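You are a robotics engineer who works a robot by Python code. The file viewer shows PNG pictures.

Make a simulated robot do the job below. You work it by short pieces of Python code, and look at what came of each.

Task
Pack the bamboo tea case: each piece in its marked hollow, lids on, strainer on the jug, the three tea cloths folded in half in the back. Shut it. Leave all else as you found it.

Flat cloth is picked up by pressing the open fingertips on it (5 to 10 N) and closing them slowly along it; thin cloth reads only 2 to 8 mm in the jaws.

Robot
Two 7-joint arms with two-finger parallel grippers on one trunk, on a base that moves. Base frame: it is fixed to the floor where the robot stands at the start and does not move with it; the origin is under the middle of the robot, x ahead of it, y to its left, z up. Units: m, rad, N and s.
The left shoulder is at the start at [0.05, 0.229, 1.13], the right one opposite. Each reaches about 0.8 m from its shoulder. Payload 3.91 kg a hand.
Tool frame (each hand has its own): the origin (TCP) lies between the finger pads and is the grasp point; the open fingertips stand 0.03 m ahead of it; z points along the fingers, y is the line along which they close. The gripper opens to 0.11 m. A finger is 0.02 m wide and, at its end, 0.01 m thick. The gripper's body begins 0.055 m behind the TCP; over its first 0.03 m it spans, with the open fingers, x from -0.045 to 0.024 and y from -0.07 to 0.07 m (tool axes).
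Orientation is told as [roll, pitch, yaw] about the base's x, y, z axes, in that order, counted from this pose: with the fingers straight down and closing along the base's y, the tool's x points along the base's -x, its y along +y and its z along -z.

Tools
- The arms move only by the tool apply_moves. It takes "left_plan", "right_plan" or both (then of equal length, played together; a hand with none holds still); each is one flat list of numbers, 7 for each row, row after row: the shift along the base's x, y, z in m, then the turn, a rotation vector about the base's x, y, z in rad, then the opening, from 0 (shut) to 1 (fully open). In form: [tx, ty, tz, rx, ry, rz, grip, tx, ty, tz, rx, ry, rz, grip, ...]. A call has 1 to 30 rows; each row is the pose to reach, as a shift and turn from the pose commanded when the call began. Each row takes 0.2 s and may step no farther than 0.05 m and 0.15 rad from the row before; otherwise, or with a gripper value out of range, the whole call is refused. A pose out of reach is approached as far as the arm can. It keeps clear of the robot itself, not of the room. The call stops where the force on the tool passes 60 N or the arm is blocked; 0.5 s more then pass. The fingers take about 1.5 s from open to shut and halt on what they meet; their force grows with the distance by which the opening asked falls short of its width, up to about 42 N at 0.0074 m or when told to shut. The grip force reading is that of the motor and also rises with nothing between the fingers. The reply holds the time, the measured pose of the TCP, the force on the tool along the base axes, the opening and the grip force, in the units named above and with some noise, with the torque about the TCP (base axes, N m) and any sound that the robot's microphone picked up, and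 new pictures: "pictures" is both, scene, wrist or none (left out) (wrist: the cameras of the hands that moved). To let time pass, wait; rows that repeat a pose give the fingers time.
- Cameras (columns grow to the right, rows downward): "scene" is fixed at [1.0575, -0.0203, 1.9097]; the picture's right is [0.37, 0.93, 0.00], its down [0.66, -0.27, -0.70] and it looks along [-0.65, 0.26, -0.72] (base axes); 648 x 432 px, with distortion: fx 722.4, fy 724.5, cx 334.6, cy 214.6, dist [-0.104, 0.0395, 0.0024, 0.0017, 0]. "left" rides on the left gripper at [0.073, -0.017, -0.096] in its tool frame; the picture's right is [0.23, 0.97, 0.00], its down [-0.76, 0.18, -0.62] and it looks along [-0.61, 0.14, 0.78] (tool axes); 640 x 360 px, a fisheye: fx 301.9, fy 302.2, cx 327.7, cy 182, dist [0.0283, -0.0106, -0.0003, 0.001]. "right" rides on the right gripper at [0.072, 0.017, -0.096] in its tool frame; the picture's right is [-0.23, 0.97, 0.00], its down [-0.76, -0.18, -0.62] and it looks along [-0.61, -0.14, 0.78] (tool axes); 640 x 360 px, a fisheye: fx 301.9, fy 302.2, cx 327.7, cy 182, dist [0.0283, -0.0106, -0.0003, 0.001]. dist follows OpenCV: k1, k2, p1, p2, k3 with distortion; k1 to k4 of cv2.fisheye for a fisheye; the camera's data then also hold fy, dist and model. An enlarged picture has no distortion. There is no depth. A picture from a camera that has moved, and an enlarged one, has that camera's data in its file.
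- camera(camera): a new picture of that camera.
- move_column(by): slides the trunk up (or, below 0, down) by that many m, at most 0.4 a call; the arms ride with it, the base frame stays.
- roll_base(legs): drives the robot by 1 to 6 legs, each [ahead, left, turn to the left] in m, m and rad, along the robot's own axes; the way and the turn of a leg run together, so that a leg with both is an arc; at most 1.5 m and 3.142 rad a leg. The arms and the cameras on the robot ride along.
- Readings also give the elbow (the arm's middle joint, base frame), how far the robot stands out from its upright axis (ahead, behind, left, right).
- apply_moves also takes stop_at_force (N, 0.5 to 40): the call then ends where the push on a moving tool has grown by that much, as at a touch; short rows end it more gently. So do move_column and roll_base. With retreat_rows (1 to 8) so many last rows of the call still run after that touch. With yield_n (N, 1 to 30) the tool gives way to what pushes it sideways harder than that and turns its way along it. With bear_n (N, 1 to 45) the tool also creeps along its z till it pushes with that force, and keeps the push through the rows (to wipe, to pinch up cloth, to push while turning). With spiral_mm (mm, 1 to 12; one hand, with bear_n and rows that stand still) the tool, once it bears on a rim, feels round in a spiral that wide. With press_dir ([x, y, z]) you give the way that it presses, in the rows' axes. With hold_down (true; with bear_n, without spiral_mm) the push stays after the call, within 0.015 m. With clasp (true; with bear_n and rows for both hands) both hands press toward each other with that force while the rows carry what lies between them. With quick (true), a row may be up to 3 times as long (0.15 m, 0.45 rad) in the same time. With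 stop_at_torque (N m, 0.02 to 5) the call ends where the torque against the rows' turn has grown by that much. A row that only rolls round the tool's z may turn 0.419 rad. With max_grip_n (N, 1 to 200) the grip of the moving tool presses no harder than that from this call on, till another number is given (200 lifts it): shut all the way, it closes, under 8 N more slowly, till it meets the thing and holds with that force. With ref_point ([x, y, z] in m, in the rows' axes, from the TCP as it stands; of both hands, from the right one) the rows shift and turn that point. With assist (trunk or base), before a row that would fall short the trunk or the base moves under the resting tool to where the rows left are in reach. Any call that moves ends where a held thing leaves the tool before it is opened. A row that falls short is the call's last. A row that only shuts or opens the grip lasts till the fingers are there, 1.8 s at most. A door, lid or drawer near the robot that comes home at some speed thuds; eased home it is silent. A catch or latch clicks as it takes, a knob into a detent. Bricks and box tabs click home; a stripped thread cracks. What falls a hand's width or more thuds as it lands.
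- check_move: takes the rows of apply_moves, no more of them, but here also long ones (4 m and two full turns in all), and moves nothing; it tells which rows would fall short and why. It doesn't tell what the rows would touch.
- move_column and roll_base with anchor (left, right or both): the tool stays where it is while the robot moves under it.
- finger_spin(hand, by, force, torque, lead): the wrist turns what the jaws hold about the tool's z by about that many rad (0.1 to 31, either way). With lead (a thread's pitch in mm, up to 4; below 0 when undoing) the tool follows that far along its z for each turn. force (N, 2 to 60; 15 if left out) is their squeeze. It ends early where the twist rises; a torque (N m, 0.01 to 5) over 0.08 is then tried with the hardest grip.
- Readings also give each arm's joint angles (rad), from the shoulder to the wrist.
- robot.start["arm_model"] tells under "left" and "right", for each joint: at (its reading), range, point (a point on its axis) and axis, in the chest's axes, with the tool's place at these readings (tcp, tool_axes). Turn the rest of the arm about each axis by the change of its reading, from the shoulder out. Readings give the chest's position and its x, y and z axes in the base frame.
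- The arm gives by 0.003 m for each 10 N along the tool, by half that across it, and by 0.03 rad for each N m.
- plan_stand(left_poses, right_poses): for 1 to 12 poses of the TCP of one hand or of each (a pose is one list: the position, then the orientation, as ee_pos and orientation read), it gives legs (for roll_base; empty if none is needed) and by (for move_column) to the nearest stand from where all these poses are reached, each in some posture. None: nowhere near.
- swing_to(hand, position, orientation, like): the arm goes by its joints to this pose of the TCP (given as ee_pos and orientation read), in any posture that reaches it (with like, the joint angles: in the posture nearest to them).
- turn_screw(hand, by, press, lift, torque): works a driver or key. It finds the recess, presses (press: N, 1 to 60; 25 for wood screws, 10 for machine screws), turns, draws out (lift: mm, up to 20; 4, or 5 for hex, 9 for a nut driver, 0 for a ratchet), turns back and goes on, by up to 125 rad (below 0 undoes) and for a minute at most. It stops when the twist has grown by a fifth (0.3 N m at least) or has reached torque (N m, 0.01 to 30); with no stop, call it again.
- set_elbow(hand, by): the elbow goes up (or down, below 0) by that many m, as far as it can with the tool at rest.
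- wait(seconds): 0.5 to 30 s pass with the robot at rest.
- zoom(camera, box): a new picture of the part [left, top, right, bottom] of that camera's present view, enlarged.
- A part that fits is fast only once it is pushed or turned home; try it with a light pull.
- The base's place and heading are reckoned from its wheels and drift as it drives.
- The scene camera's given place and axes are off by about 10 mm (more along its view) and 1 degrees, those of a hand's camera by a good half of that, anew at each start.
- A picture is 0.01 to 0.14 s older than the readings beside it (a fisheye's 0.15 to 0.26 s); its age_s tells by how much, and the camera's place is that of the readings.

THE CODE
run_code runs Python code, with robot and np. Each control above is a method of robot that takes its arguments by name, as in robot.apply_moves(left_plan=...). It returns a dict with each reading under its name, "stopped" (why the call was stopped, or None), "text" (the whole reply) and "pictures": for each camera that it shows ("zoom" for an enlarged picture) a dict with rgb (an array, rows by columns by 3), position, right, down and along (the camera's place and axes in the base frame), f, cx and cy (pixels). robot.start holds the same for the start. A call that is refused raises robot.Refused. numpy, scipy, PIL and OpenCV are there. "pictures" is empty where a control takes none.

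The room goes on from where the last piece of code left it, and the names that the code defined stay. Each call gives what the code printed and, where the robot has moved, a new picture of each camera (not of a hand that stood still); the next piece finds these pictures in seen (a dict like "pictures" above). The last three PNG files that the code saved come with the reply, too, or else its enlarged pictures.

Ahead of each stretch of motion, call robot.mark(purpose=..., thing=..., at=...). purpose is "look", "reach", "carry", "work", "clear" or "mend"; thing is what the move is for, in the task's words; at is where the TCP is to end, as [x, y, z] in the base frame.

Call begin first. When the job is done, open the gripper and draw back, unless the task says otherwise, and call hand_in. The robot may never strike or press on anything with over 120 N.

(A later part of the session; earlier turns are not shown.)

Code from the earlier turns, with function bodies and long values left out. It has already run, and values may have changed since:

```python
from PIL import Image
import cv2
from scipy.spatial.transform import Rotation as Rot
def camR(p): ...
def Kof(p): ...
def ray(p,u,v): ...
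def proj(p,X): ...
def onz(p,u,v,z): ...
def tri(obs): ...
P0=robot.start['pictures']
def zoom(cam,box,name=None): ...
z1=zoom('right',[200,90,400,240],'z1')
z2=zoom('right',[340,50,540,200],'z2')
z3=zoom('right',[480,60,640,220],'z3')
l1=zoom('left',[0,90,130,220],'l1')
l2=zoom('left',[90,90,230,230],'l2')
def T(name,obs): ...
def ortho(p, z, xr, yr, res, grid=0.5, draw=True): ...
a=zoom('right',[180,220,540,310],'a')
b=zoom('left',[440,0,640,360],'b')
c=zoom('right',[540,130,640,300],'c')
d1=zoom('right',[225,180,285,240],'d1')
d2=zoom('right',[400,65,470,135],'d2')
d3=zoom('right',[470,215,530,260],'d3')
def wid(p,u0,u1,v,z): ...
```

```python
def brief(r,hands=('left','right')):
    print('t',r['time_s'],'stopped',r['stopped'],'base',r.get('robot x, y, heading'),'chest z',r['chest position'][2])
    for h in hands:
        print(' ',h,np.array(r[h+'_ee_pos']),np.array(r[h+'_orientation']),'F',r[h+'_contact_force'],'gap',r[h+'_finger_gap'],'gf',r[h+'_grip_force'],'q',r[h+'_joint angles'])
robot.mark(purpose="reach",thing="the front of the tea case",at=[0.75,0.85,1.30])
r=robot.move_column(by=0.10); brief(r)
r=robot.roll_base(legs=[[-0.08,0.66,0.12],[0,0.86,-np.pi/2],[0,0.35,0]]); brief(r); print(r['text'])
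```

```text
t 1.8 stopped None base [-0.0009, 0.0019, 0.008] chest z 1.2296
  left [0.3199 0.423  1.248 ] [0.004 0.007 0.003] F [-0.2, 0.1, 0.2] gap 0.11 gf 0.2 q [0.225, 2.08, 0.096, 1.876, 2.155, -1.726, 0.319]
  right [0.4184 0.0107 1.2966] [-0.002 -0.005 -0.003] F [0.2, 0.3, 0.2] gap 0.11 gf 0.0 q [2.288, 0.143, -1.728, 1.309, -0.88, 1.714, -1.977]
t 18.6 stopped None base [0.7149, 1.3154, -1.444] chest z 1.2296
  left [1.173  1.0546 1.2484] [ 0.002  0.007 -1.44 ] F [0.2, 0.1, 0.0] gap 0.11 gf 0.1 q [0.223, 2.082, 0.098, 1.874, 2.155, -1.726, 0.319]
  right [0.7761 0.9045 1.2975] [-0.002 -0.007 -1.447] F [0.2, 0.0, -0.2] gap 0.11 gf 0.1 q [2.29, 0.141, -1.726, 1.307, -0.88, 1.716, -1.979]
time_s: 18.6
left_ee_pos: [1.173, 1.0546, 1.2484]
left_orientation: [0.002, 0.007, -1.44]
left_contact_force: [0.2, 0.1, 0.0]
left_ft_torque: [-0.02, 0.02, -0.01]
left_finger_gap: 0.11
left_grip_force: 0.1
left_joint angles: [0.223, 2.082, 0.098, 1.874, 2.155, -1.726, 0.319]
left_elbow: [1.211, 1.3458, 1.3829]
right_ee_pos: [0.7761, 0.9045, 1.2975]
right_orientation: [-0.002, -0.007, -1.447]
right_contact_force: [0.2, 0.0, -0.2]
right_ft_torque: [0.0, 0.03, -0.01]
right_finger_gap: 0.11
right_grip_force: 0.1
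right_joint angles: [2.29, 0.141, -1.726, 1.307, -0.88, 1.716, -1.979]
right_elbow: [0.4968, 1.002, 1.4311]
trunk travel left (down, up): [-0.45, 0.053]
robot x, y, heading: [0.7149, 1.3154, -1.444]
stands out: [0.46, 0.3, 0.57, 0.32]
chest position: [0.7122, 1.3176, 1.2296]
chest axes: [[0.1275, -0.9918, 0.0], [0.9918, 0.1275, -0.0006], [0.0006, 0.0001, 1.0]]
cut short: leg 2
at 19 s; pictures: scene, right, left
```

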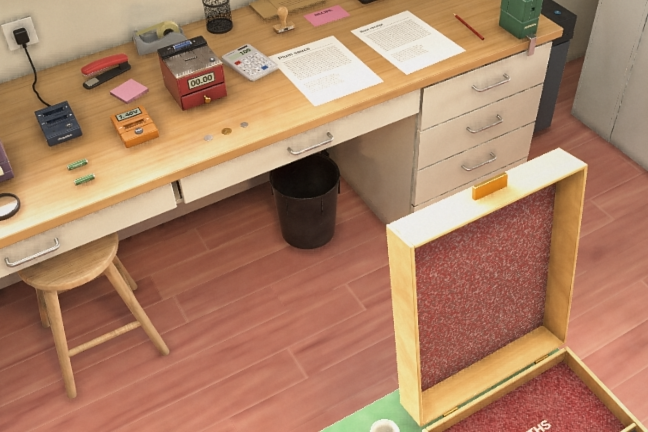

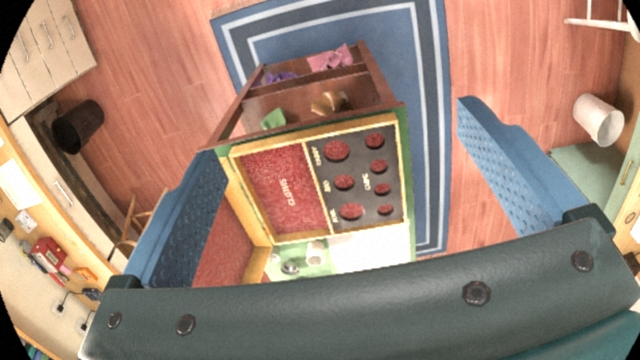

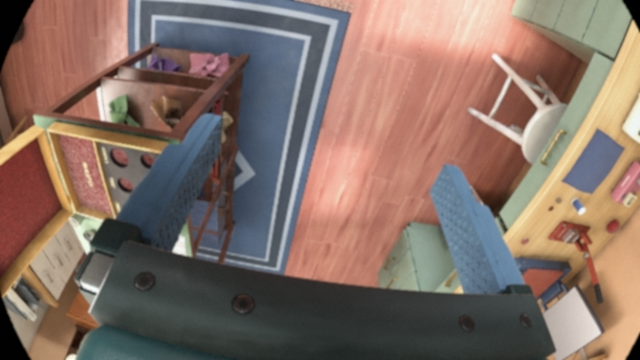

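```python
P1=dict(seen)
e1=zoom('right',[290,115,420,245],'e1'); e2=zoom('right',[215,125,375,285],'e2')
Image.fromarray(np.hstack([ortho(P1['left'],0,(0.3,2.6),(-1.2,1.6),0.004,grid=0.25),ortho(P1['right'],0,(0.3,2.6),(-1.2,1.6),0.004,grid=0.25)])).save('o.png')
```

```text
at 19 s; pictures: e1.png, e2.png, o.png
```

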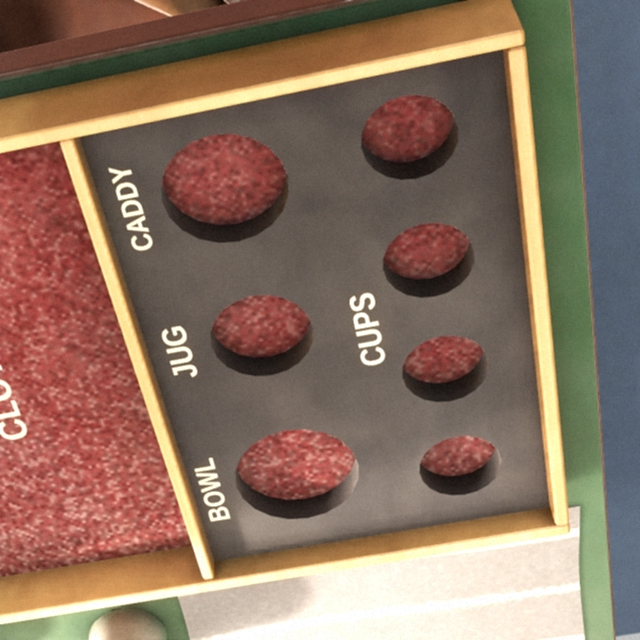

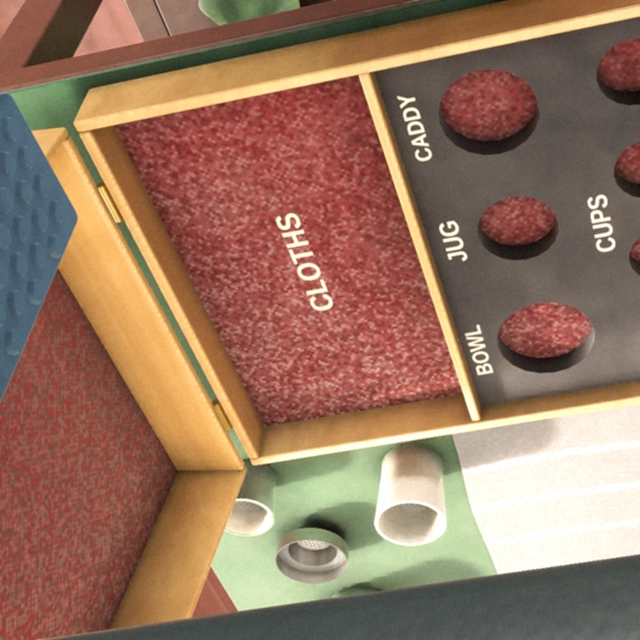

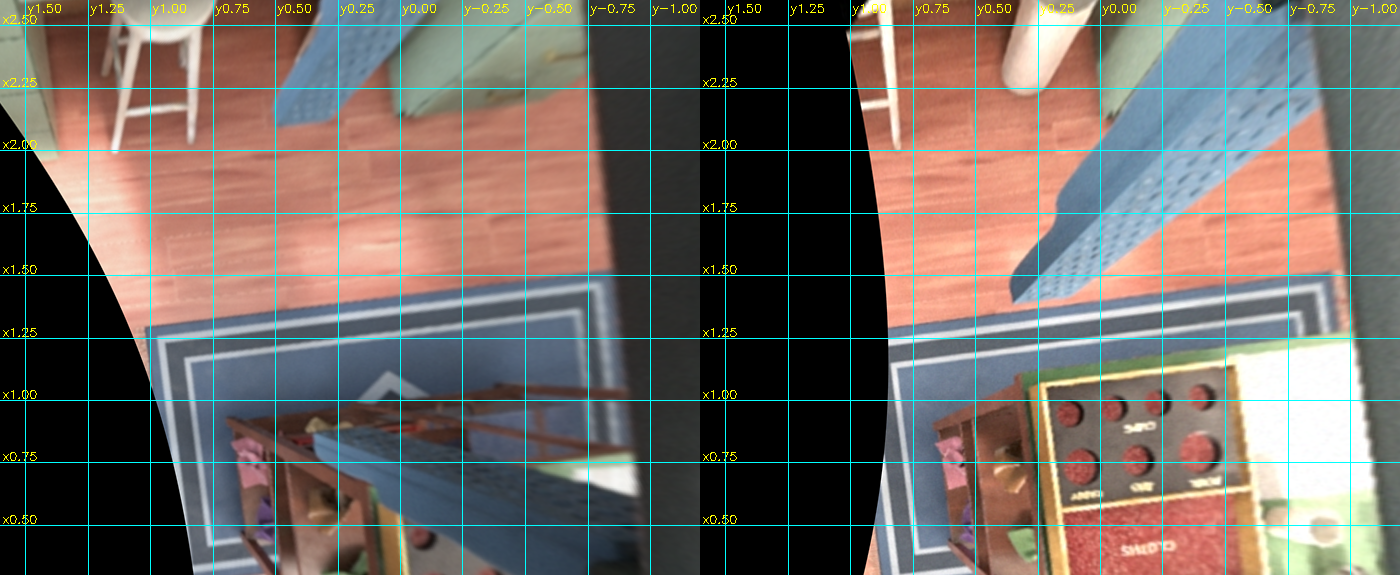

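```python
f1=zoom('left',[120,40,290,280],'f1')
AM=robot.start['arm_model']
def fk(h,q):
    m=AM[h]; R=np.eye(3); t=np.zeros(3); pts=[]; axs=[]
    for i in range(7):
        a=np.array(m['axis'][i]); a=a/np.linalg.norm(a); p=np.array(m['point'][i])
        pts.append(R@p+t); axs.append(R@a)
        Ri=Rot.from_rotvec(a*(q[i]-m['at'][i])).as_matrix()
        t=t+R@(p-Ri@p); R=R@Ri
    TA=np.array(m['tool_axes']).T
    return R@np.array(m['tcp'])+t, R@TA, np.array(pts), np.array(axs)
R0=np.diag([-1.,1,-1])
def ori2R(o): return Rot.from_euler('xyz',o).as_matrix()@R0
def R2ori(R): return Rot.from_matrix(R@R0).as_euler('xyz')
for h in ('left','right'):
    p,R,pts,ax=fk(h,r[h+'_joint angles']); C=np.array(r['chest axes']).T
    print(C@p+r['chest position'],r[h+'_ee_pos'],R2ori(C@R), np.linalg.norm(pts[3]-pts[1]),np.linalg.norm(pts[5]-pts[3]),np.linalg.norm(p-pts[5]))
    p,R,pts,ax=fk(h,np.zeros(7)); print(p,'\n',R,'\n',pts,'\n',ax)
# case geometry from this view
for nm,(p_,u,v) in dict(fr=(e1,524,44),fl=(e1,568,530),divr=(e1,67,137),divl=(e1,208,580),br=(e2,76,122),bl=(e2,255,463)).items():
    print(nm,onz(p_,u,v,0.80))
```

```text
[1.173  1.0543 1.2483] [1.173, 1.0546, 1.2484] [ 0.0022  0.0073 -1.4385] 0.3106335783693387 0.3006547699098894 0.19000610516712393
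[ 0.0499  0.2291 -0.8   ] 
 [[-1.      0.0002 -0.0003]
 [ 0.0002  1.      0.    ]
 [ 0.0003  0.     -1.    ]] 
 [[ 0.05    0.1646  0.    ]
 [ 0.05    0.229   0.    ]
 [ 0.05    0.229  -0.0931]
 [ 0.07    0.2291 -0.31  ]
 [ 0.0499  0.229  -0.406 ]
 [ 0.0499  0.2291 -0.61  ]
 [ 0.0499  0.2291 -0.665 ]] 
 [[ 0.     -1.      0.    ]
 [ 1.      0.     -0.0001]
 [ 0.0001 -0.0001  1.    ]
 [-0.0001 -1.     -0.    ]
 [ 0.0002 -0.0001  1.    ]
 [-0.0001 -1.     -0.0001]
 [ 0.0003 -0.      1.    ]]
[0.7766 0.9047 1.2978] [0.7761, 0.9045, 1.2975] [-0.0023 -0.0074 -1.4448] 0.3106331276122115 0.30070282646074625 0.1900038946942806
[ 0.0499 -0.2289 -0.8   ] 
 [[-1.     -0.0002 -0.    ]
 [-0.0002  1.     -0.0001]
 [ 0.     -0.0001 -1.    ]] 
 [[ 0.05   -0.1646  0.    ]
 [ 0.05   -0.229   0.    ]
 [ 0.05   -0.229  -0.0929]
 [ 0.0699 -0.229  -0.31  ]
 [ 0.0499 -0.229  -0.406 ]
 [ 0.0499 -0.229  -0.61  ]
 [ 0.0499 -0.229  -0.665 ]] 
 [[ 0.     -1.      0.    ]
 [-1.      0.      0.0001]
 [-0.0001 -0.     -1.    ]
 [ 0.     -1.     -0.    ]
 [-0.0001 -0.     -1.    ]
 [ 0.0001 -1.     -0.    ]
 [-0.     -0.0001 -1.    ]]
fr [0.9072 0.6562 0.8   ]
fl [0.9485 0.3262 0.8   ]
divr [0.6905 0.6289 0.8   ]
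divl [0.7284 0.3035 0.8   ]
br [0.5036 0.611  0.8   ]
bl [0.5441 0.2707 0.8   ]
at 19 s; pictures: f1.png
```

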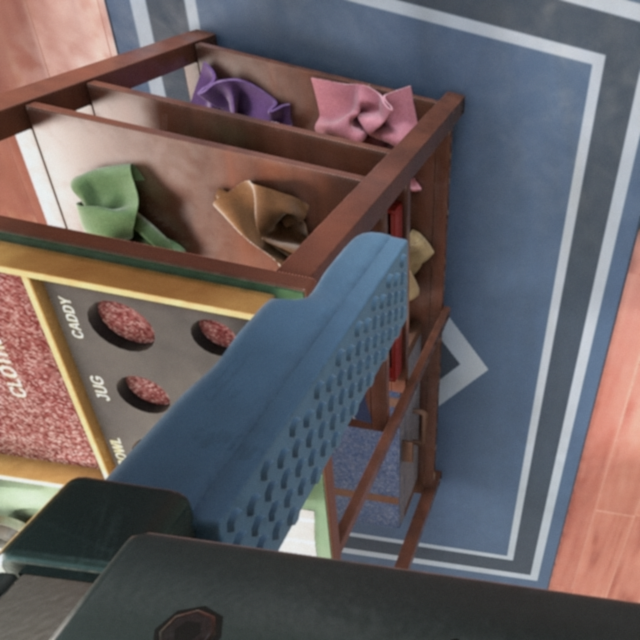

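```python
def legs_end(b,legs):
    x,y,th=b
    for a,l,t in legs:
        if abs(t)<1e-6: dx,dy=a,l
        else: dx=(a*np.sin(t)-l*(1-np.cos(t)))/t; dy=(a*(1-np.cos(t))+l*np.sin(t))/t
        x+=dx*np.cos(th)-dy*np.sin(th); y+=dx*np.sin(th)+dy*np.cos(th); th+=t
    return np.array([x,y,th])
B=r['robot x, y, heading']
for poses in ([[1.0,0.0,0.8,0,0,-3.0]],[[1.0,-0.3,0.8,0,0,-3.0],[1.0,0.2,0.8,0,0,-3.0]],[[0.87,0.6,0.8,0,0,-3.0],[0.75,0.0,0.8,0,0,-3.0]]):
    ps=robot.plan_stand(left_poses=poses)
    print(ps['text'], legs_end(B,ps['legs']) if ps.get('legs') else None)
for yy in (0.12,0.14,0.165):
    d=ray(P0['scene'],266,383); t=(yy-P0['scene']['position'][1])/d[1]; print(P0['scene']['position']+t*d)
for yy in (-0.12,-0.14,-0.165):
    d=ray(P0['scene'],148,420); t=(yy-P0['scene']['position'][1])/d[1]; print(P0['scene']['position']+t*d)
```

```text
legs: [[0.9, 0.45, 0.0], [0.0, 0.0, -1.047]]
by: -0.1 [ 1.2751  0.4795 -2.491 ]
legs: [[1.2, 0.45, 0.0], [0.0, 0.0, -1.047]]
by: -0.2 [ 1.313   0.1819 -2.491 ]
legs: [[0.9, 0.45, 0.0], [0.0, 0.0, -1.571]]
by: -0.2 [ 1.2751  0.4795 -3.015 ]
[0.3858 0.12   0.7903]
[0.2901 0.14   0.6308]
[0.1704 0.165  0.4313]
[ 0.1167 -0.12    0.3543]
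[-0.072  -0.14    0.0423]
[-0.3079 -0.165  -0.3478]
at 19 s; pictures: scene
```

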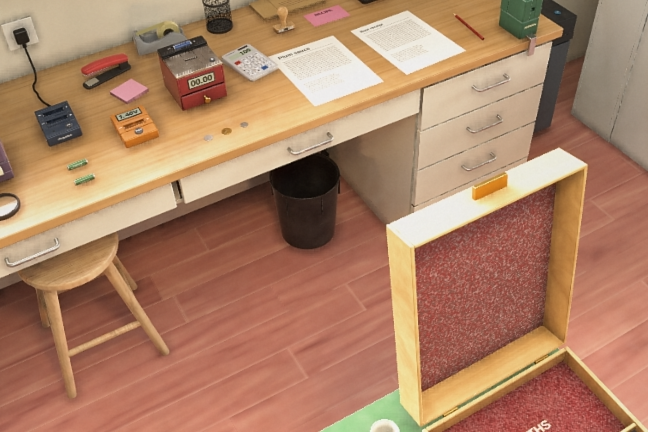

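```python
robot.mark(purpose="reach",thing="the front of the tea case",at=[1.05,0.28,1.30])
r=robot.roll_base(legs=[[0,0.08,0],[0,0.50*np.pi/2,-np.pi/2],[0.03,0.55,0]]); brief(r)
```

```text
t 32.0 stopped None base [1.3953, 0.326, -3.047] chest z 1.2296
  left [ 1.1174 -0.1266  1.2487] [ 0.003  0.007 -3.044] F [0.1, 0.1, 0.1] gap 0.11 gf 0.1 q [0.223, 2.082, 0.098, 1.876, 2.155, -1.726, 0.319]
  right [0.9803 0.2744 1.2972] [-0.002 -0.007 -3.049] F [-0.2, 0.1, -0.3] gap 0.11 gf 0.1 q [2.29, 0.141, -1.726, 1.307, -0.88, 1.716, -1.979]
at 32 s; pictures: scene, right, left
```

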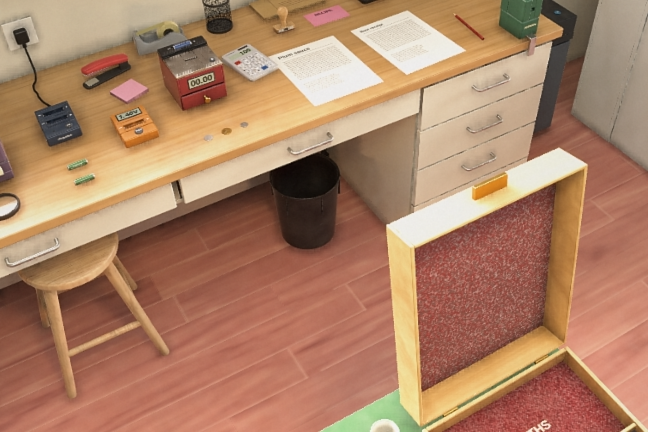

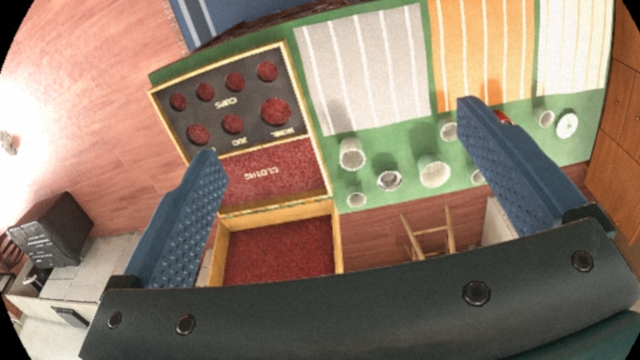

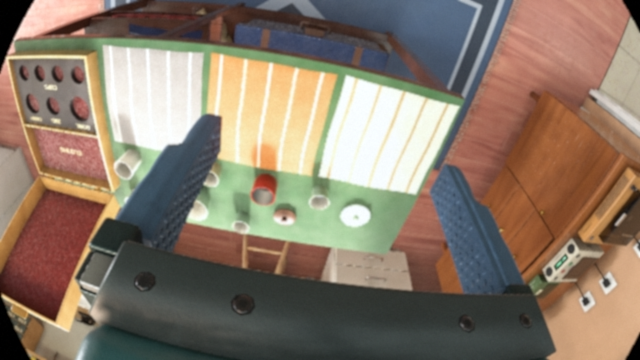

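```python
P2=dict(seen)
g1=zoom('right',[150,35,320,205],'g1'); g2=zoom('right',[320,90,490,240],'g2'); g3=zoom('right',[460,10,620,190],'g3')
```

```text
at 32 s; pictures: g1.png, g2.png, g3.png
```

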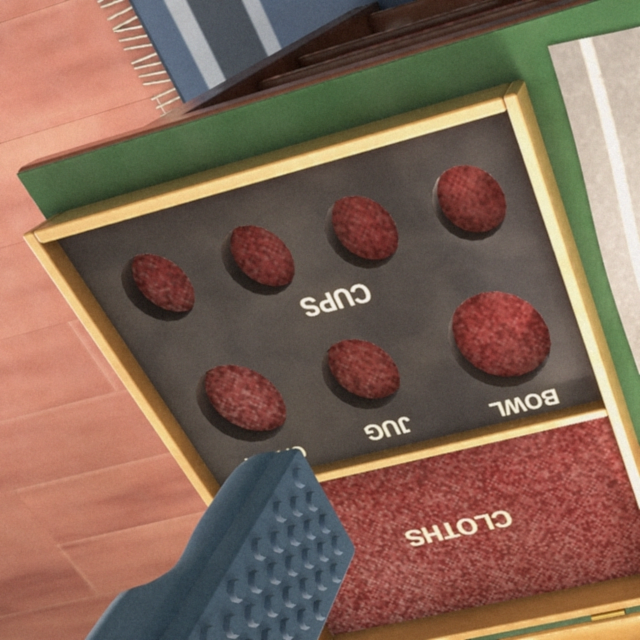

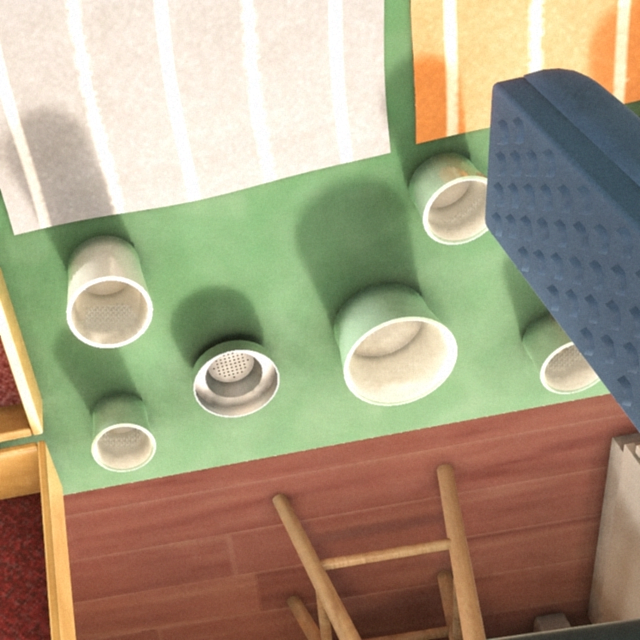

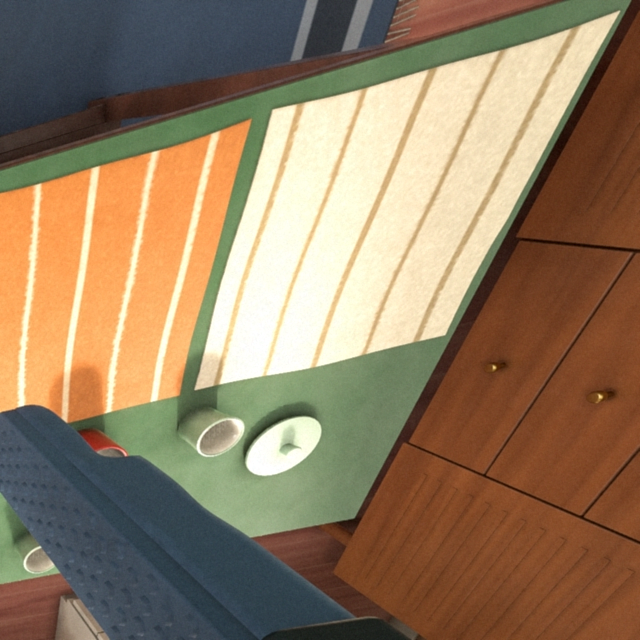

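```python
h1=zoom('left',[10,45,150,200],'h1'); h2=zoom('left',[180,130,380,250],'h2'); h3=zoom('left',[200,10,470,200],'h3')
```

```text
at 32 s; pictures: h1.png, h2.png, h3.png
```

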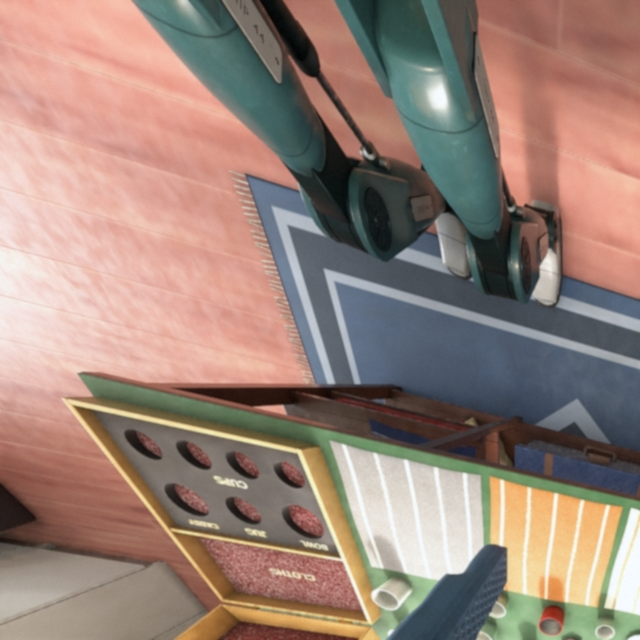

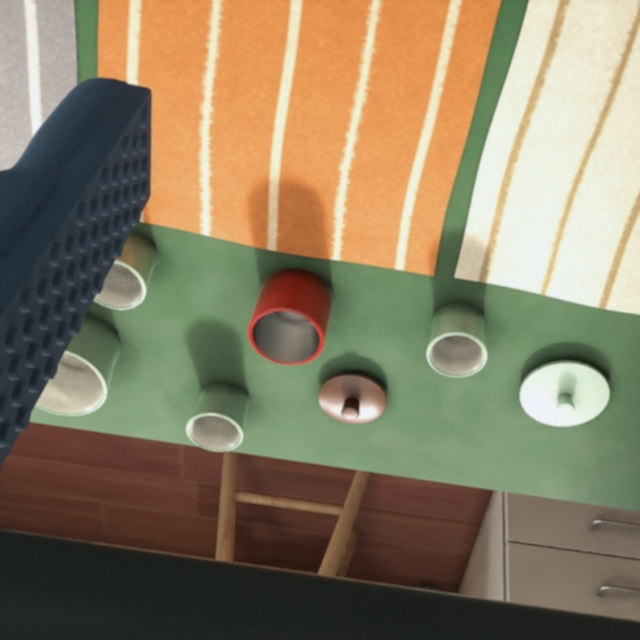

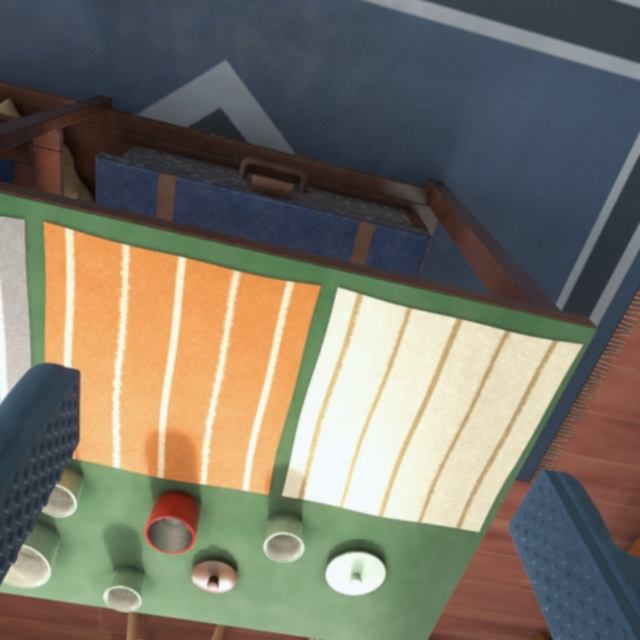

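```python
def loc(X,rr=None):
    rr=rr or r
    C=np.array(rr['chest axes']).T; c=np.array(rr['chest position']); c0=c.copy(); c0[2]=0
    return (np.asarray(X)-c0)@C
def TL(name,obs):
    X,res=tri(obs); print(name,loc(X),res); return X
M={}
for nm,obs in dict(
 or_nr=[(g3,251,119),(h3,321,285)], cr_nl=[(g3,272,109),(h3,337,287)], cr_nr=[(g3,620,11),(h3,582,344)], cr_fr=[(g3,446,336),(h3,481,531)],
 cr_fl=[(g3,194,390),(h2,454,277)], or_fr=[(g3,179,396),(h2,434,276)], gr_nl=[(g1,549,45),(h1,330,441)],
 case_a=[(g1,24,236),(h1,64,399)], case_b=[(g1,523,82),(h1,317,446)], tab=[(g1,19,174),(h1,80,375)],
 D=[(g3,220,436),(h2,457,356)], wl=[(g3,290,452),(h2,566,405)], A=[(g3,42,560),(h2,215,432)], jug=[(g2,110,312),(h1,385,599)],
 bowl=[(g2,400,360),(h2,66,378)],C=[(g2,457,210),(h2,119,286)],
 hc1=[(g1,160,285),(h1,143,443)],hbowl=[(g1,501,339),(h1,304,521)]).items():
    M[nm]=TL(nm,obs)
for nm,(u,v) in dict(kneeR=(380,215),kneeL=(500,262),kneeRfront=(385,258),kneeLfront=(500,297),toeL=(547,303),toeR=(460,276)).items():
    print(nm,[loc(onz(h1,u,v,z)) for z in (0.03,0.4,0.45,0.5)])
```

```text
or_nr [0.4262 0.4708 0.7643] [0.0023 0.0023]
cr_nl [0.4233 0.4859 0.7661] [0.0017 0.0017]
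cr_nr [0.4221 0.7468 0.7632] [0.0016 0.0016]
cr_fr [0.6842 0.7523 0.7624] [0.0038 0.0038]
cr_fl [0.6843 0.4886 0.7651] [0.0039 0.0039]
or_fr [0.6877 0.4727 0.765 ] [0.0044 0.0044]
gr_nl [ 0.4366 -0.0666  0.7522] [0.0009 0.0009]
case_a [ 0.4639 -0.45    0.7665] [0.0003 0.0003]
case_b [ 0.4507 -0.0886  0.7562] [0.0023 0.0023]
tab [ 0.4333 -0.4561  0.7253] [0.0007 0.0007]
D [0.7278 0.5014 0.8101] [0.0032 0.0032]
wl [0.7867 0.6132 0.7855] [0.0045 0.0045]
A [0.8746 0.3151 0.8051] [0.0076 0.0076]
jug [ 0.7392 -0.0083  0.8165] [0.0068 0.0068]
bowl [0.8383 0.19   0.8033] [0.0077 0.0077]
C [0.7304 0.2317 0.794 ] [0.0036 0.0036]
hc1 [ 0.5164 -0.386   0.7567] [0.0026 0.0026]
hbowl [ 0.606  -0.1583  0.7669] [0.0047 0.0047]
kneeR [array([ 0.027 , -0.3083,  0.0301]), array([ 0.089 , -0.1076,  0.4   ]), array([ 0.0973, -0.0805,  0.45  ]), array([ 0.1057, -0.0534,  0.5   ])]
kneeL [array([0.037 , 0.0164, 0.03  ]), array([0.0962, 0.1257, 0.4   ]), array([0.1041, 0.1405, 0.45  ]), array([0.1121, 0.1553, 0.5   ])]
kneeRfront [array([ 0.1077, -0.3139,  0.0301]), array([ 0.147 , -0.1116,  0.4001]), array([ 0.1523, -0.0843,  0.4501]), array([ 0.1576, -0.057 ,  0.5   ])]
kneeLfront [array([0.11 , 0.016, 0.03 ]), array([0.1486, 0.1254, 0.4   ]), array([0.1538, 0.1402, 0.45  ]), array([0.159, 0.155, 0.5  ])]
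toeL [array([0.0891, 0.1602, 0.03  ]), array([0.1335, 0.229 , 0.4   ]), array([0.1395, 0.2383, 0.4499]), array([0.1456, 0.2476, 0.4999])]
toeR [array([ 0.0934, -0.1017,  0.03  ]), array([0.1367, 0.0408, 0.4   ]), array([0.1425, 0.0601, 0.45  ]), array([0.1484, 0.0794, 0.5   ])]
at 32 s; pictures: none, as the robot has not moved
```

```python
from scipy.optimize import least_squares
def crop(p,u,v,s=20,k=6):
    im=p['rgb']; M_=np.array([[k,0,-(u-s)*k+ (k-1)/2],[0,k,-(v-s)*k+(k-1)/2]],float)
    o=cv2.warpAffine(im,M_,(2*s*k,2*s*k),flags=cv2.INTER_CUBIC); c_=int(s*k+(k-1)/2)
    cv2.drawMarker(o,(c_,c_),(0,255,255),cv2.MARKER_CROSS,14,1); return o
def sheet(items,name,s=14,k=6,cols=7):
    ims=[]
    for lab,p,u,v in items:
        o=crop(p,u,v,s,k); cv2.putText(o,f'{lab} {u:.0f},{v:.0f}',(2,12),0,0.38,(0,0,255),1); ims.append(o)
    while len(ims)%cols: ims.append(np.zeros_like(ims[0]))
    Image.fromarray(np.vstack([np.hstack(ims[i:i+cols]) for i in range(0,len(ims),cols)])).save(name)
g4=zoom('right',[280,0,460,150],'g4')
h4=zoom('left',[95,30,225,160],'h4')
h5=zoom('left',[40,50,120,130],'h5')
```

```text
at 32 s; pictures: g4.png, h4.png, h5.png
```

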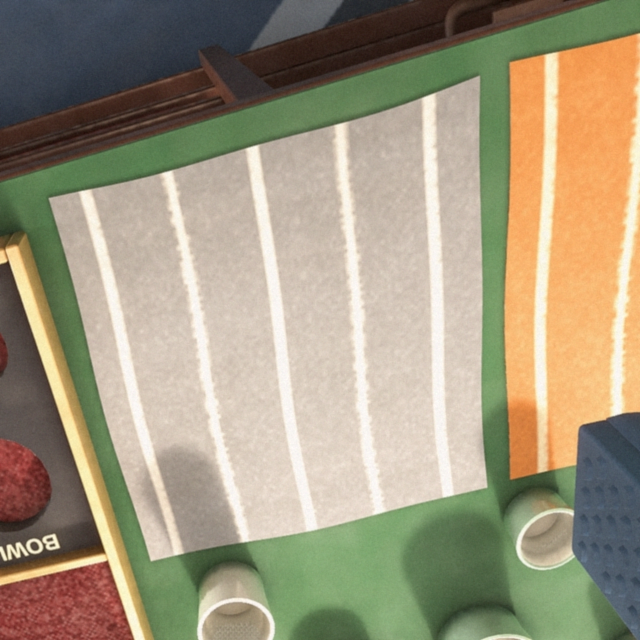

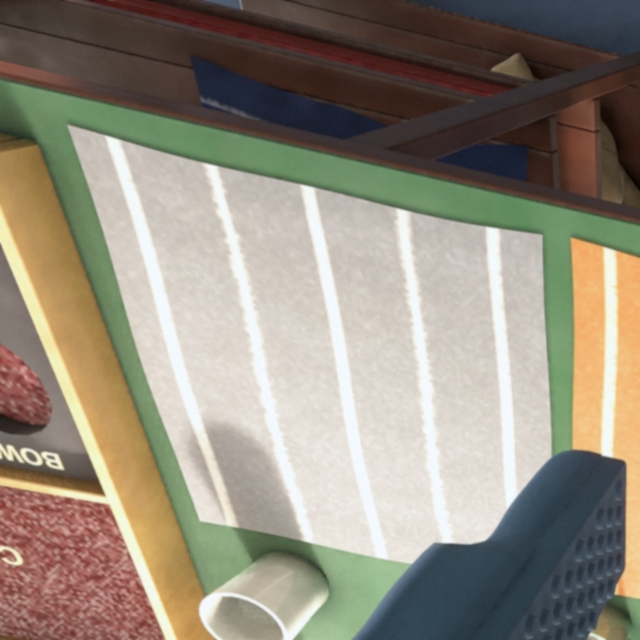

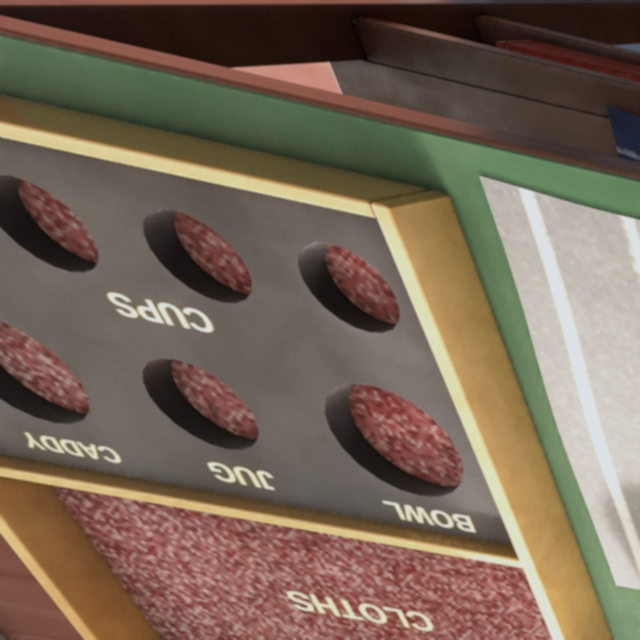

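```python
def tag(ps,hand,stand):
    for p in ps: p['hand']=hand; p['stand']=stand
tag([z1,z2,z3,a,c,d1,d2,d3,P0['right']],'right',0); tag([l1,l2,P0['left']],'left',0)
tag([e1,e2,P1['right']],'right',1); tag([f1,P1['left']],'left',1)
tag([g1,g2,g3,g4,P2['right']],'right',2); tag([h1,h2,h3,h4,h5,P2['left']],'left',2)
OBS=dict(
gr_a=[(g4,49,198),(h4,67,125),(h5,480,177),(d3,242,171),(e1,579,506)],
gr_b=[(g4,480,75),(h4,543,234),(a,364,272)],
gr_c=[(g2,390,153),(z2,119,487)],
gr_d=[(g4,150,560),(h4,199,520),(e2,453,435)],
or_a=[(g4,510,61),(h4,570,238),(a,357,276)],
or_b=[(g3,251,119),(h3,321,285),(a,225,304)],
or_c=[(g3,179,396),(h2,434,276),(d1,485,303)],
or_d=[(g2,416,143)],
cr_a=[(g3,272,109),(h3,337,287),(a,219,307)],
cr_b=[(g3,620,11),(h3,582,344),(l1,323,546),(a,105,331)],
cr_c=[(g3,446,336),(h3,481,531),(l1,149,399)],
cr_d=[(g3,194,390),(h2,454,277),(d1,440,324),(l1,401,418)],
A=[(z1,345,227),(l1,437,305),(g3,42,560),(h2,215,432)],
C=[(z1,545,376),(l2,184,461),(g2,457,210),(h2,119,286)],
D=[(d1,294,329),(l1,318,408),(g3,220,436),(h2,457,356)],
E=[(z2,401,216),(g2,124,447),(e2,246,516)],
bowl=[(z1,572,228),(l2,174,335),(g2,400,360)],
jug=[(g2,110,312),(e2,410,521),(h4,243,620)],
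caddy=[(z1,351,423),(l1,450,425),(h2,286,336)],
strainer=[(d2,290,363),(g2,236,385),(e2,312,561)],
bknob=[(z1,208,311),(l1,343,316),(h2,350,412)],
wknob=[(l1,176,340),(g3,290,452),(h2,566,405)],
case_fr=[(g1,24,236),(h1,64,399),(e1,524,44)],
case_fl=[(g1,523,82),(h5,391,206),(e1,568,530),(d3,369,214)],
case_bl=[(e2,255,463),(g2,44,435),(z2,491,221)],
case_br=[(e2,76,122)],
h1=[(g1,160,285),(e1,409,137),(h1,143,443)],
h2=[(g1,260,259),(e1,428,259),(h1,193,454)],
h3=[(g1,362,231),(e1,444,368),(h5,197,255)],
h4=[(g1,469,203),(e1,460,464),(h5,349,287)],
hcaddy=[(g1,241,402),(e1,225,188),(h1,187,499)],
hjug=[(g1,361,373),(e1,262,335),(h5,200,404)],
hbowl=[(g1,500,339),(e1,297,473),(h5,394,439)],
)
STC={0:np.array([0,0.]),1:np.array([0.715,1.315]),2:np.array([1.395,0.326])}
def corr(p,cal,st=None):
    q=dict(p); dr,dt=cal[p['hand']][:3],cal[p['hand']][3:]
    Rc=camR(p); pos=p['position']+Rc@dt; Rc=Rc@Rot.from_rotvec(dr).as_matrix()
    if st is not None and p['stand'] in st:
        s_=st[p['stand']]; Rz=Rot.from_rotvec([0,0,s_[2]]).as_matrix(); c0=np.r_[STC[p['stand']],0]
        pos=Rz@(pos-c0)+c0+np.r_[s_[:2],0]; Rc=Rz@Rc
    q['position']=pos; q['right'],q['down'],q['along']=Rc.T; return q
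names=[k for k in OBS if len(OBS[k])>1]
groups={'t':[n for n in names if n[:3] in('gr_','or_','cr_')],'cup':['A','C','D','E'],'rim':['case_fr','case_fl','case_bl'],'foam':['h1','h2','h3','h4','hcaddy','hjug','hbowl']}
def unpack(x): return {'left':x[:6],'right':x[6:12]},{0:x[12:15],1:x[15:18]},x[18:].reshape(-1,3)
def resid(x):
    cal,st,X=unpack(x); out=[]
    cache={}
    for i,n in enumerate(names):
        for p,u,v in OBS[n]:
            if id(p) not in cache: cache[id(p)]=corr(p,cal,st)
            out+=list((proj(cache[id(p)],X[i])-[u,v])/1.5)
    for h in cal: out+=list(cal[h][:3]/0.012)+list(cal[h][3:]/0.006)
    for s_ in st.values(): out+=list(s_/[0.05,0.05,0.05])
    for g,ns in groups.items():
        zz=np.array([X[names.index(n)][2] for n in ns]); out+=list((zz-zz.mean())/0.0007)
    return np.array(out)
x0=np.r_[np.zeros(18),np.concatenate([tri(OBS[n])[0] for n in names])]
sol=least_squares(resid,x0,loss='soft_l1'); CAL,ST,X=unpack(sol.x); print(CAL,ST,np.sqrt(np.mean(sol.fun**2)))
W={n:X[i] for i,n in enumerate(names)}
for n in names: print(n,W[n],loc(W[n]),[np.round(np.linalg.norm(proj(corr(p,CAL,ST),W[n])-[u,v]),1) for p,u,v in OBS[n]])
```

```text
{'left': array([-0.012 , -0.0146, -0.0059, -0.0022, -0.0019, -0.0044]), 'right': array([ 0.0142, -0.0007,  0.0034,  0.0053,  0.0011,  0.0035])} {0: array([ 0.0019,  0.0148, -0.0203]), 1: array([ 0.0229, -0.0152, -0.0161])} 1.2981591569264115
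gr_a [0.9649 0.3366 0.7952] [ 0.4273 -0.0523  0.7953] [np.float64(1.2), np.float64(0.4), np.float64(0.8), np.float64(0.6), np.float64(1.2)]
gr_b [0.9905 0.0911 0.7954] [0.4251 0.1945 0.7954] [np.float64(0.5), np.float64(0.4), np.float64(2.4)]
gr_c [0.7425 0.0679 0.7956] [0.6742 0.194  0.7957] [np.float64(0.3), np.float64(0.4)]
gr_d [0.7199 0.3131 0.7968] [ 0.6734 -0.0523  0.7969] [np.float64(1.5), np.float64(0.9), np.float64(22.1)]
or_a [0.9943 0.0757 0.7957] [0.4228 0.2101 0.7957] [np.float64(0.7), np.float64(1.2), np.float64(1.4)]
or_b [ 1.0189 -0.1696  0.7953] [0.4216 0.4567 0.7953] [np.float64(0.5), np.float64(0.9), np.float64(2.4)]
or_c [ 0.7706 -0.1938  0.7953] [0.671  0.4572 0.7953] [np.float64(0.2), np.float64(0.4), np.float64(0.2)]
cr_a [ 1.023  -0.1844  0.7955] [0.4189 0.4718 0.7954] [np.float64(0.4), np.float64(0.6), np.float64(1.5)]
cr_b [ 1.0477 -0.4292  0.7955] [0.4175 0.7178 0.7953] [np.float64(0.9), np.float64(0.5), np.float64(1.5), np.float64(2.8)]
cr_c [ 0.8009 -0.4553  0.7955] [0.6657 0.7204 0.7954] [np.float64(1.2), np.float64(1.2), np.float64(0.6)]
cr_d [ 0.775  -0.209   0.7953] [0.6681 0.4728 0.7952] [np.float64(0.6), np.float64(0.3), np.float64(0.5), np.float64(1.4)]
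A [ 0.5816 -0.0591  0.8348] [0.8464 0.3052 0.8349] [np.float64(0.6), np.float64(2.4), np.float64(1.2), np.float64(0.9)]
C [0.7174 0.0336 0.8346] [0.7024 0.2258 0.8347] [np.float64(1.0), np.float64(1.0), np.float64(4.1), np.float64(5.5)]
D [ 0.7328 -0.2268  0.835 ] [0.7118 0.4864 0.835 ] [np.float64(0.5), np.float64(0.9), np.float64(1.3), np.float64(1.7)]
E [0.5519 0.2565 0.8348] [ 0.846  -0.0118  0.8349] [np.float64(0.6), np.float64(0.8), np.float64(1.1)]
bowl [0.611  0.0645 0.8435] [0.8054 0.185  0.8435] [np.float64(2.1), np.float64(0.8), np.float64(1.2)]
jug [0.6853 0.2577 0.8526] [ 0.7131 -0.0003  0.8527] [np.float64(3.1), np.float64(1.1), np.float64(4.3)]
caddy [ 0.7164 -0.0966  0.8444] [0.7158 0.3553 0.8444] [np.float64(0.6), np.float64(0.8), np.float64(1.1)]
strainer [0.5865 0.1712 0.8196] [0.8197 0.0764 0.8197] [np.float64(0.1), np.float64(0.4), np.float64(0.4)]
bknob [ 0.6247 -0.1641  0.8185] [0.8134 0.4138 0.8185] [np.float64(0.5), np.float64(0.4), np.float64(0.3)]
wknob [ 0.6893 -0.336   0.8151] [0.7655 0.591  0.815 ] [np.float64(0.5), np.float64(0.9), np.float64(0.3)]
case_fr [0.9171 0.6637 0.833 ] [ 0.4438 -0.3825  0.8332] [np.float64(8.0), np.float64(1.3), np.float64(1.8)]
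case_fl [0.9506 0.3546 0.831 ] [ 0.4398 -0.0716  0.8311] [np.float64(11.4), np.float64(1.5), np.float64(2.5), np.float64(2.0)]
case_bl [0.5708 0.3125 0.8311] [ 0.8219 -0.0658  0.8313] [np.float64(3.1), np.float64(2.6), np.float64(1.5)]
h1 [0.8693 0.6129 0.8166] [ 0.4962 -0.3364  0.8168] [np.float64(0.9), np.float64(0.4), np.float64(1.3)]
h2 [0.8767 0.5422 0.8166] [ 0.4956 -0.2654  0.8168] [np.float64(1.4), np.float64(0.5), np.float64(1.2)]
h3 [0.8844 0.4716 0.8167] [ 0.4946 -0.1944  0.8169] [np.float64(0.6), np.float64(1.3), np.float64(1.0)]
h4 [0.892  0.4009 0.8166] [ 0.4938 -0.1233  0.8168] [np.float64(0.6), np.float64(0.2), np.float64(0.7)]
hcaddy [0.7817 0.596  0.8168] [ 0.5851 -0.3279  0.817 ] [np.float64(0.5), np.float64(0.2), np.float64(0.5)]
hjug [0.7912 0.5054 0.817 ] [ 0.5841 -0.2369  0.8172] [np.float64(0.7), np.float64(0.2), np.float64(0.7)]
hbowl [0.8023 0.4053 0.8167] [ 0.5826 -0.1362  0.8169] [np.float64(1.8), np.float64(0.7), np.float64(1.4)]
at 32 s; pictures: none, as the robot has not moved
```

```python
OBS['gr_d']=OBS['gr_d'][:2]; OBS['C']=OBS['C'][:2]; OBS['case_fr']=OBS['case_fr'][1:]; OBS['case_fl']=OBS['case_fl'][1:]; OBS['jug']=OBS['jug'][:2]
sol=least_squares(resid,sol.x,loss='soft_l1'); CAL,ST,X=unpack(sol.x); print(CAL,ST,np.sqrt(np.mean(sol.fun**2)))
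cov=np.linalg.inv(sol.jac.T@sol.jac); sd=np.sqrt(np.diag(cov)); print(sd[:21])
W={n:X[i] for i,n in enumerate(names)}
for n in names: print(n,W[n],loc(W[n]))
def ortho_loc(p,z,fr,lr,res,rr=None,grid=0.05):
    rr=rr or r
    C=np.array(rr['chest axes']).T; c0=np.array(rr['chest position']); c0[2]=0
    q=dict(p); q['position']=(p['position']-c0)@C
    for k in('right','down','along'): q[k]=p[k]@C
    return ortho(q,z,fr,lr,res,grid=grid)
zt=W['gr_a'][2]
Image.fromarray(ortho_loc(corr(P2['right'],CAL),zt,(0.3,1.0),(-0.5,0.8),0.001,grid=0.1)).save('o1.png')
Image.fromarray(ortho_loc(corr(P2['left'],CAL),zt,(0.3,1.0),(-0.5,0.8),0.001,grid=0.1)).save('o2.png')
```

```text
{'left': array([-0.0117, -0.0146, -0.006 , -0.0022, -0.0022, -0.0043]), 'right': array([ 0.0149, -0.0016,  0.0029,  0.0055,  0.0014,  0.0035])} {0: array([ 0.0017,  0.0153, -0.0199]), 1: array([ 0.0249, -0.0149, -0.0177])} 0.50622091606149
[0.0032 0.0059 0.0071 0.0053 0.0049 0.0057 0.0021 0.0058 0.0072 0.0058 0.0047 0.0055 0.0109 0.0131 0.0016 0.0115 0.0094 0.0024 0.0054 0.006  0.007 ]
gr_a [0.9648 0.3372 0.7943] [ 0.4273 -0.0529  0.7944]
gr_b [0.9906 0.0913 0.7944] [0.425  0.1943 0.7944]
gr_c [0.7425 0.0682 0.7946] [0.6742 0.1937 0.7947]
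gr_d [0.7179 0.3148 0.7945] [ 0.6752 -0.0541  0.7947]
or_a [0.9944 0.0759 0.7947] [0.4226 0.2099 0.7947]
or_b [ 1.0191 -0.1697  0.7943] [0.4213 0.4568 0.7943]
or_c [ 0.7708 -0.1938  0.7944] [0.6708 0.4572 0.7944]
cr_a [ 1.0232 -0.1845  0.7945] [0.4187 0.4719 0.7944]
cr_b [ 1.048  -0.4294  0.7945] [0.4173 0.7181 0.7943]
cr_c [ 0.801  -0.4554  0.7945] [0.6657 0.7205 0.7944]
cr_d [ 0.7753 -0.209   0.7944] [0.6678 0.4728 0.7943]
A [ 0.5816 -0.0589  0.8341] [0.8464 0.305  0.8342]
C [0.7177 0.034  0.8339] [0.7021 0.2254 0.834 ]
D [ 0.733  -0.2267  0.8343] [0.7116 0.4864 0.8343]
E [0.5516 0.257  0.8341] [ 0.8463 -0.0123  0.8342]
bowl [0.6109 0.0648 0.8427] [0.8055 0.1846 0.8428]
jug [0.6838 0.2561 0.8505] [0.7147 0.0011 0.8507]
caddy [ 0.7165 -0.0964  0.8437] [0.7157 0.3551 0.8437]
strainer [0.5862 0.1717 0.8189] [0.8199 0.0758 0.8191]
bknob [ 0.6247 -0.164   0.8178] [0.8134 0.4137 0.8178]
wknob [ 0.6893 -0.336   0.8143] [0.7654 0.5911 0.8142]
case_fr [0.9185 0.6624 0.8308] [ 0.4425 -0.3811  0.831 ]
case_fl [0.9502 0.3556 0.8301] [ 0.4401 -0.0726  0.8302]
case_bl [0.5705 0.3131 0.8301] [ 0.8221 -0.0664  0.8303]
h1 [0.8697 0.6133 0.8163] [ 0.4958 -0.3368  0.8165]
h2 [0.877  0.5426 0.8163] [ 0.4953 -0.2658  0.8165]
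h3 [0.8846 0.472  0.8164] [ 0.4944 -0.1948  0.8165]
h4 [0.8921 0.4013 0.8162] [ 0.4936 -0.1236  0.8164]
hcaddy [0.782  0.5964 0.8165] [ 0.5847 -0.3284  0.8167]
hjug [0.7914 0.5058 0.8166] [ 0.5839 -0.2373  0.8168]
hbowl [0.8024 0.4056 0.8163] [ 0.5825 -0.1365  0.8165]
at 32 s; pictures: o1.png, o2.png
```

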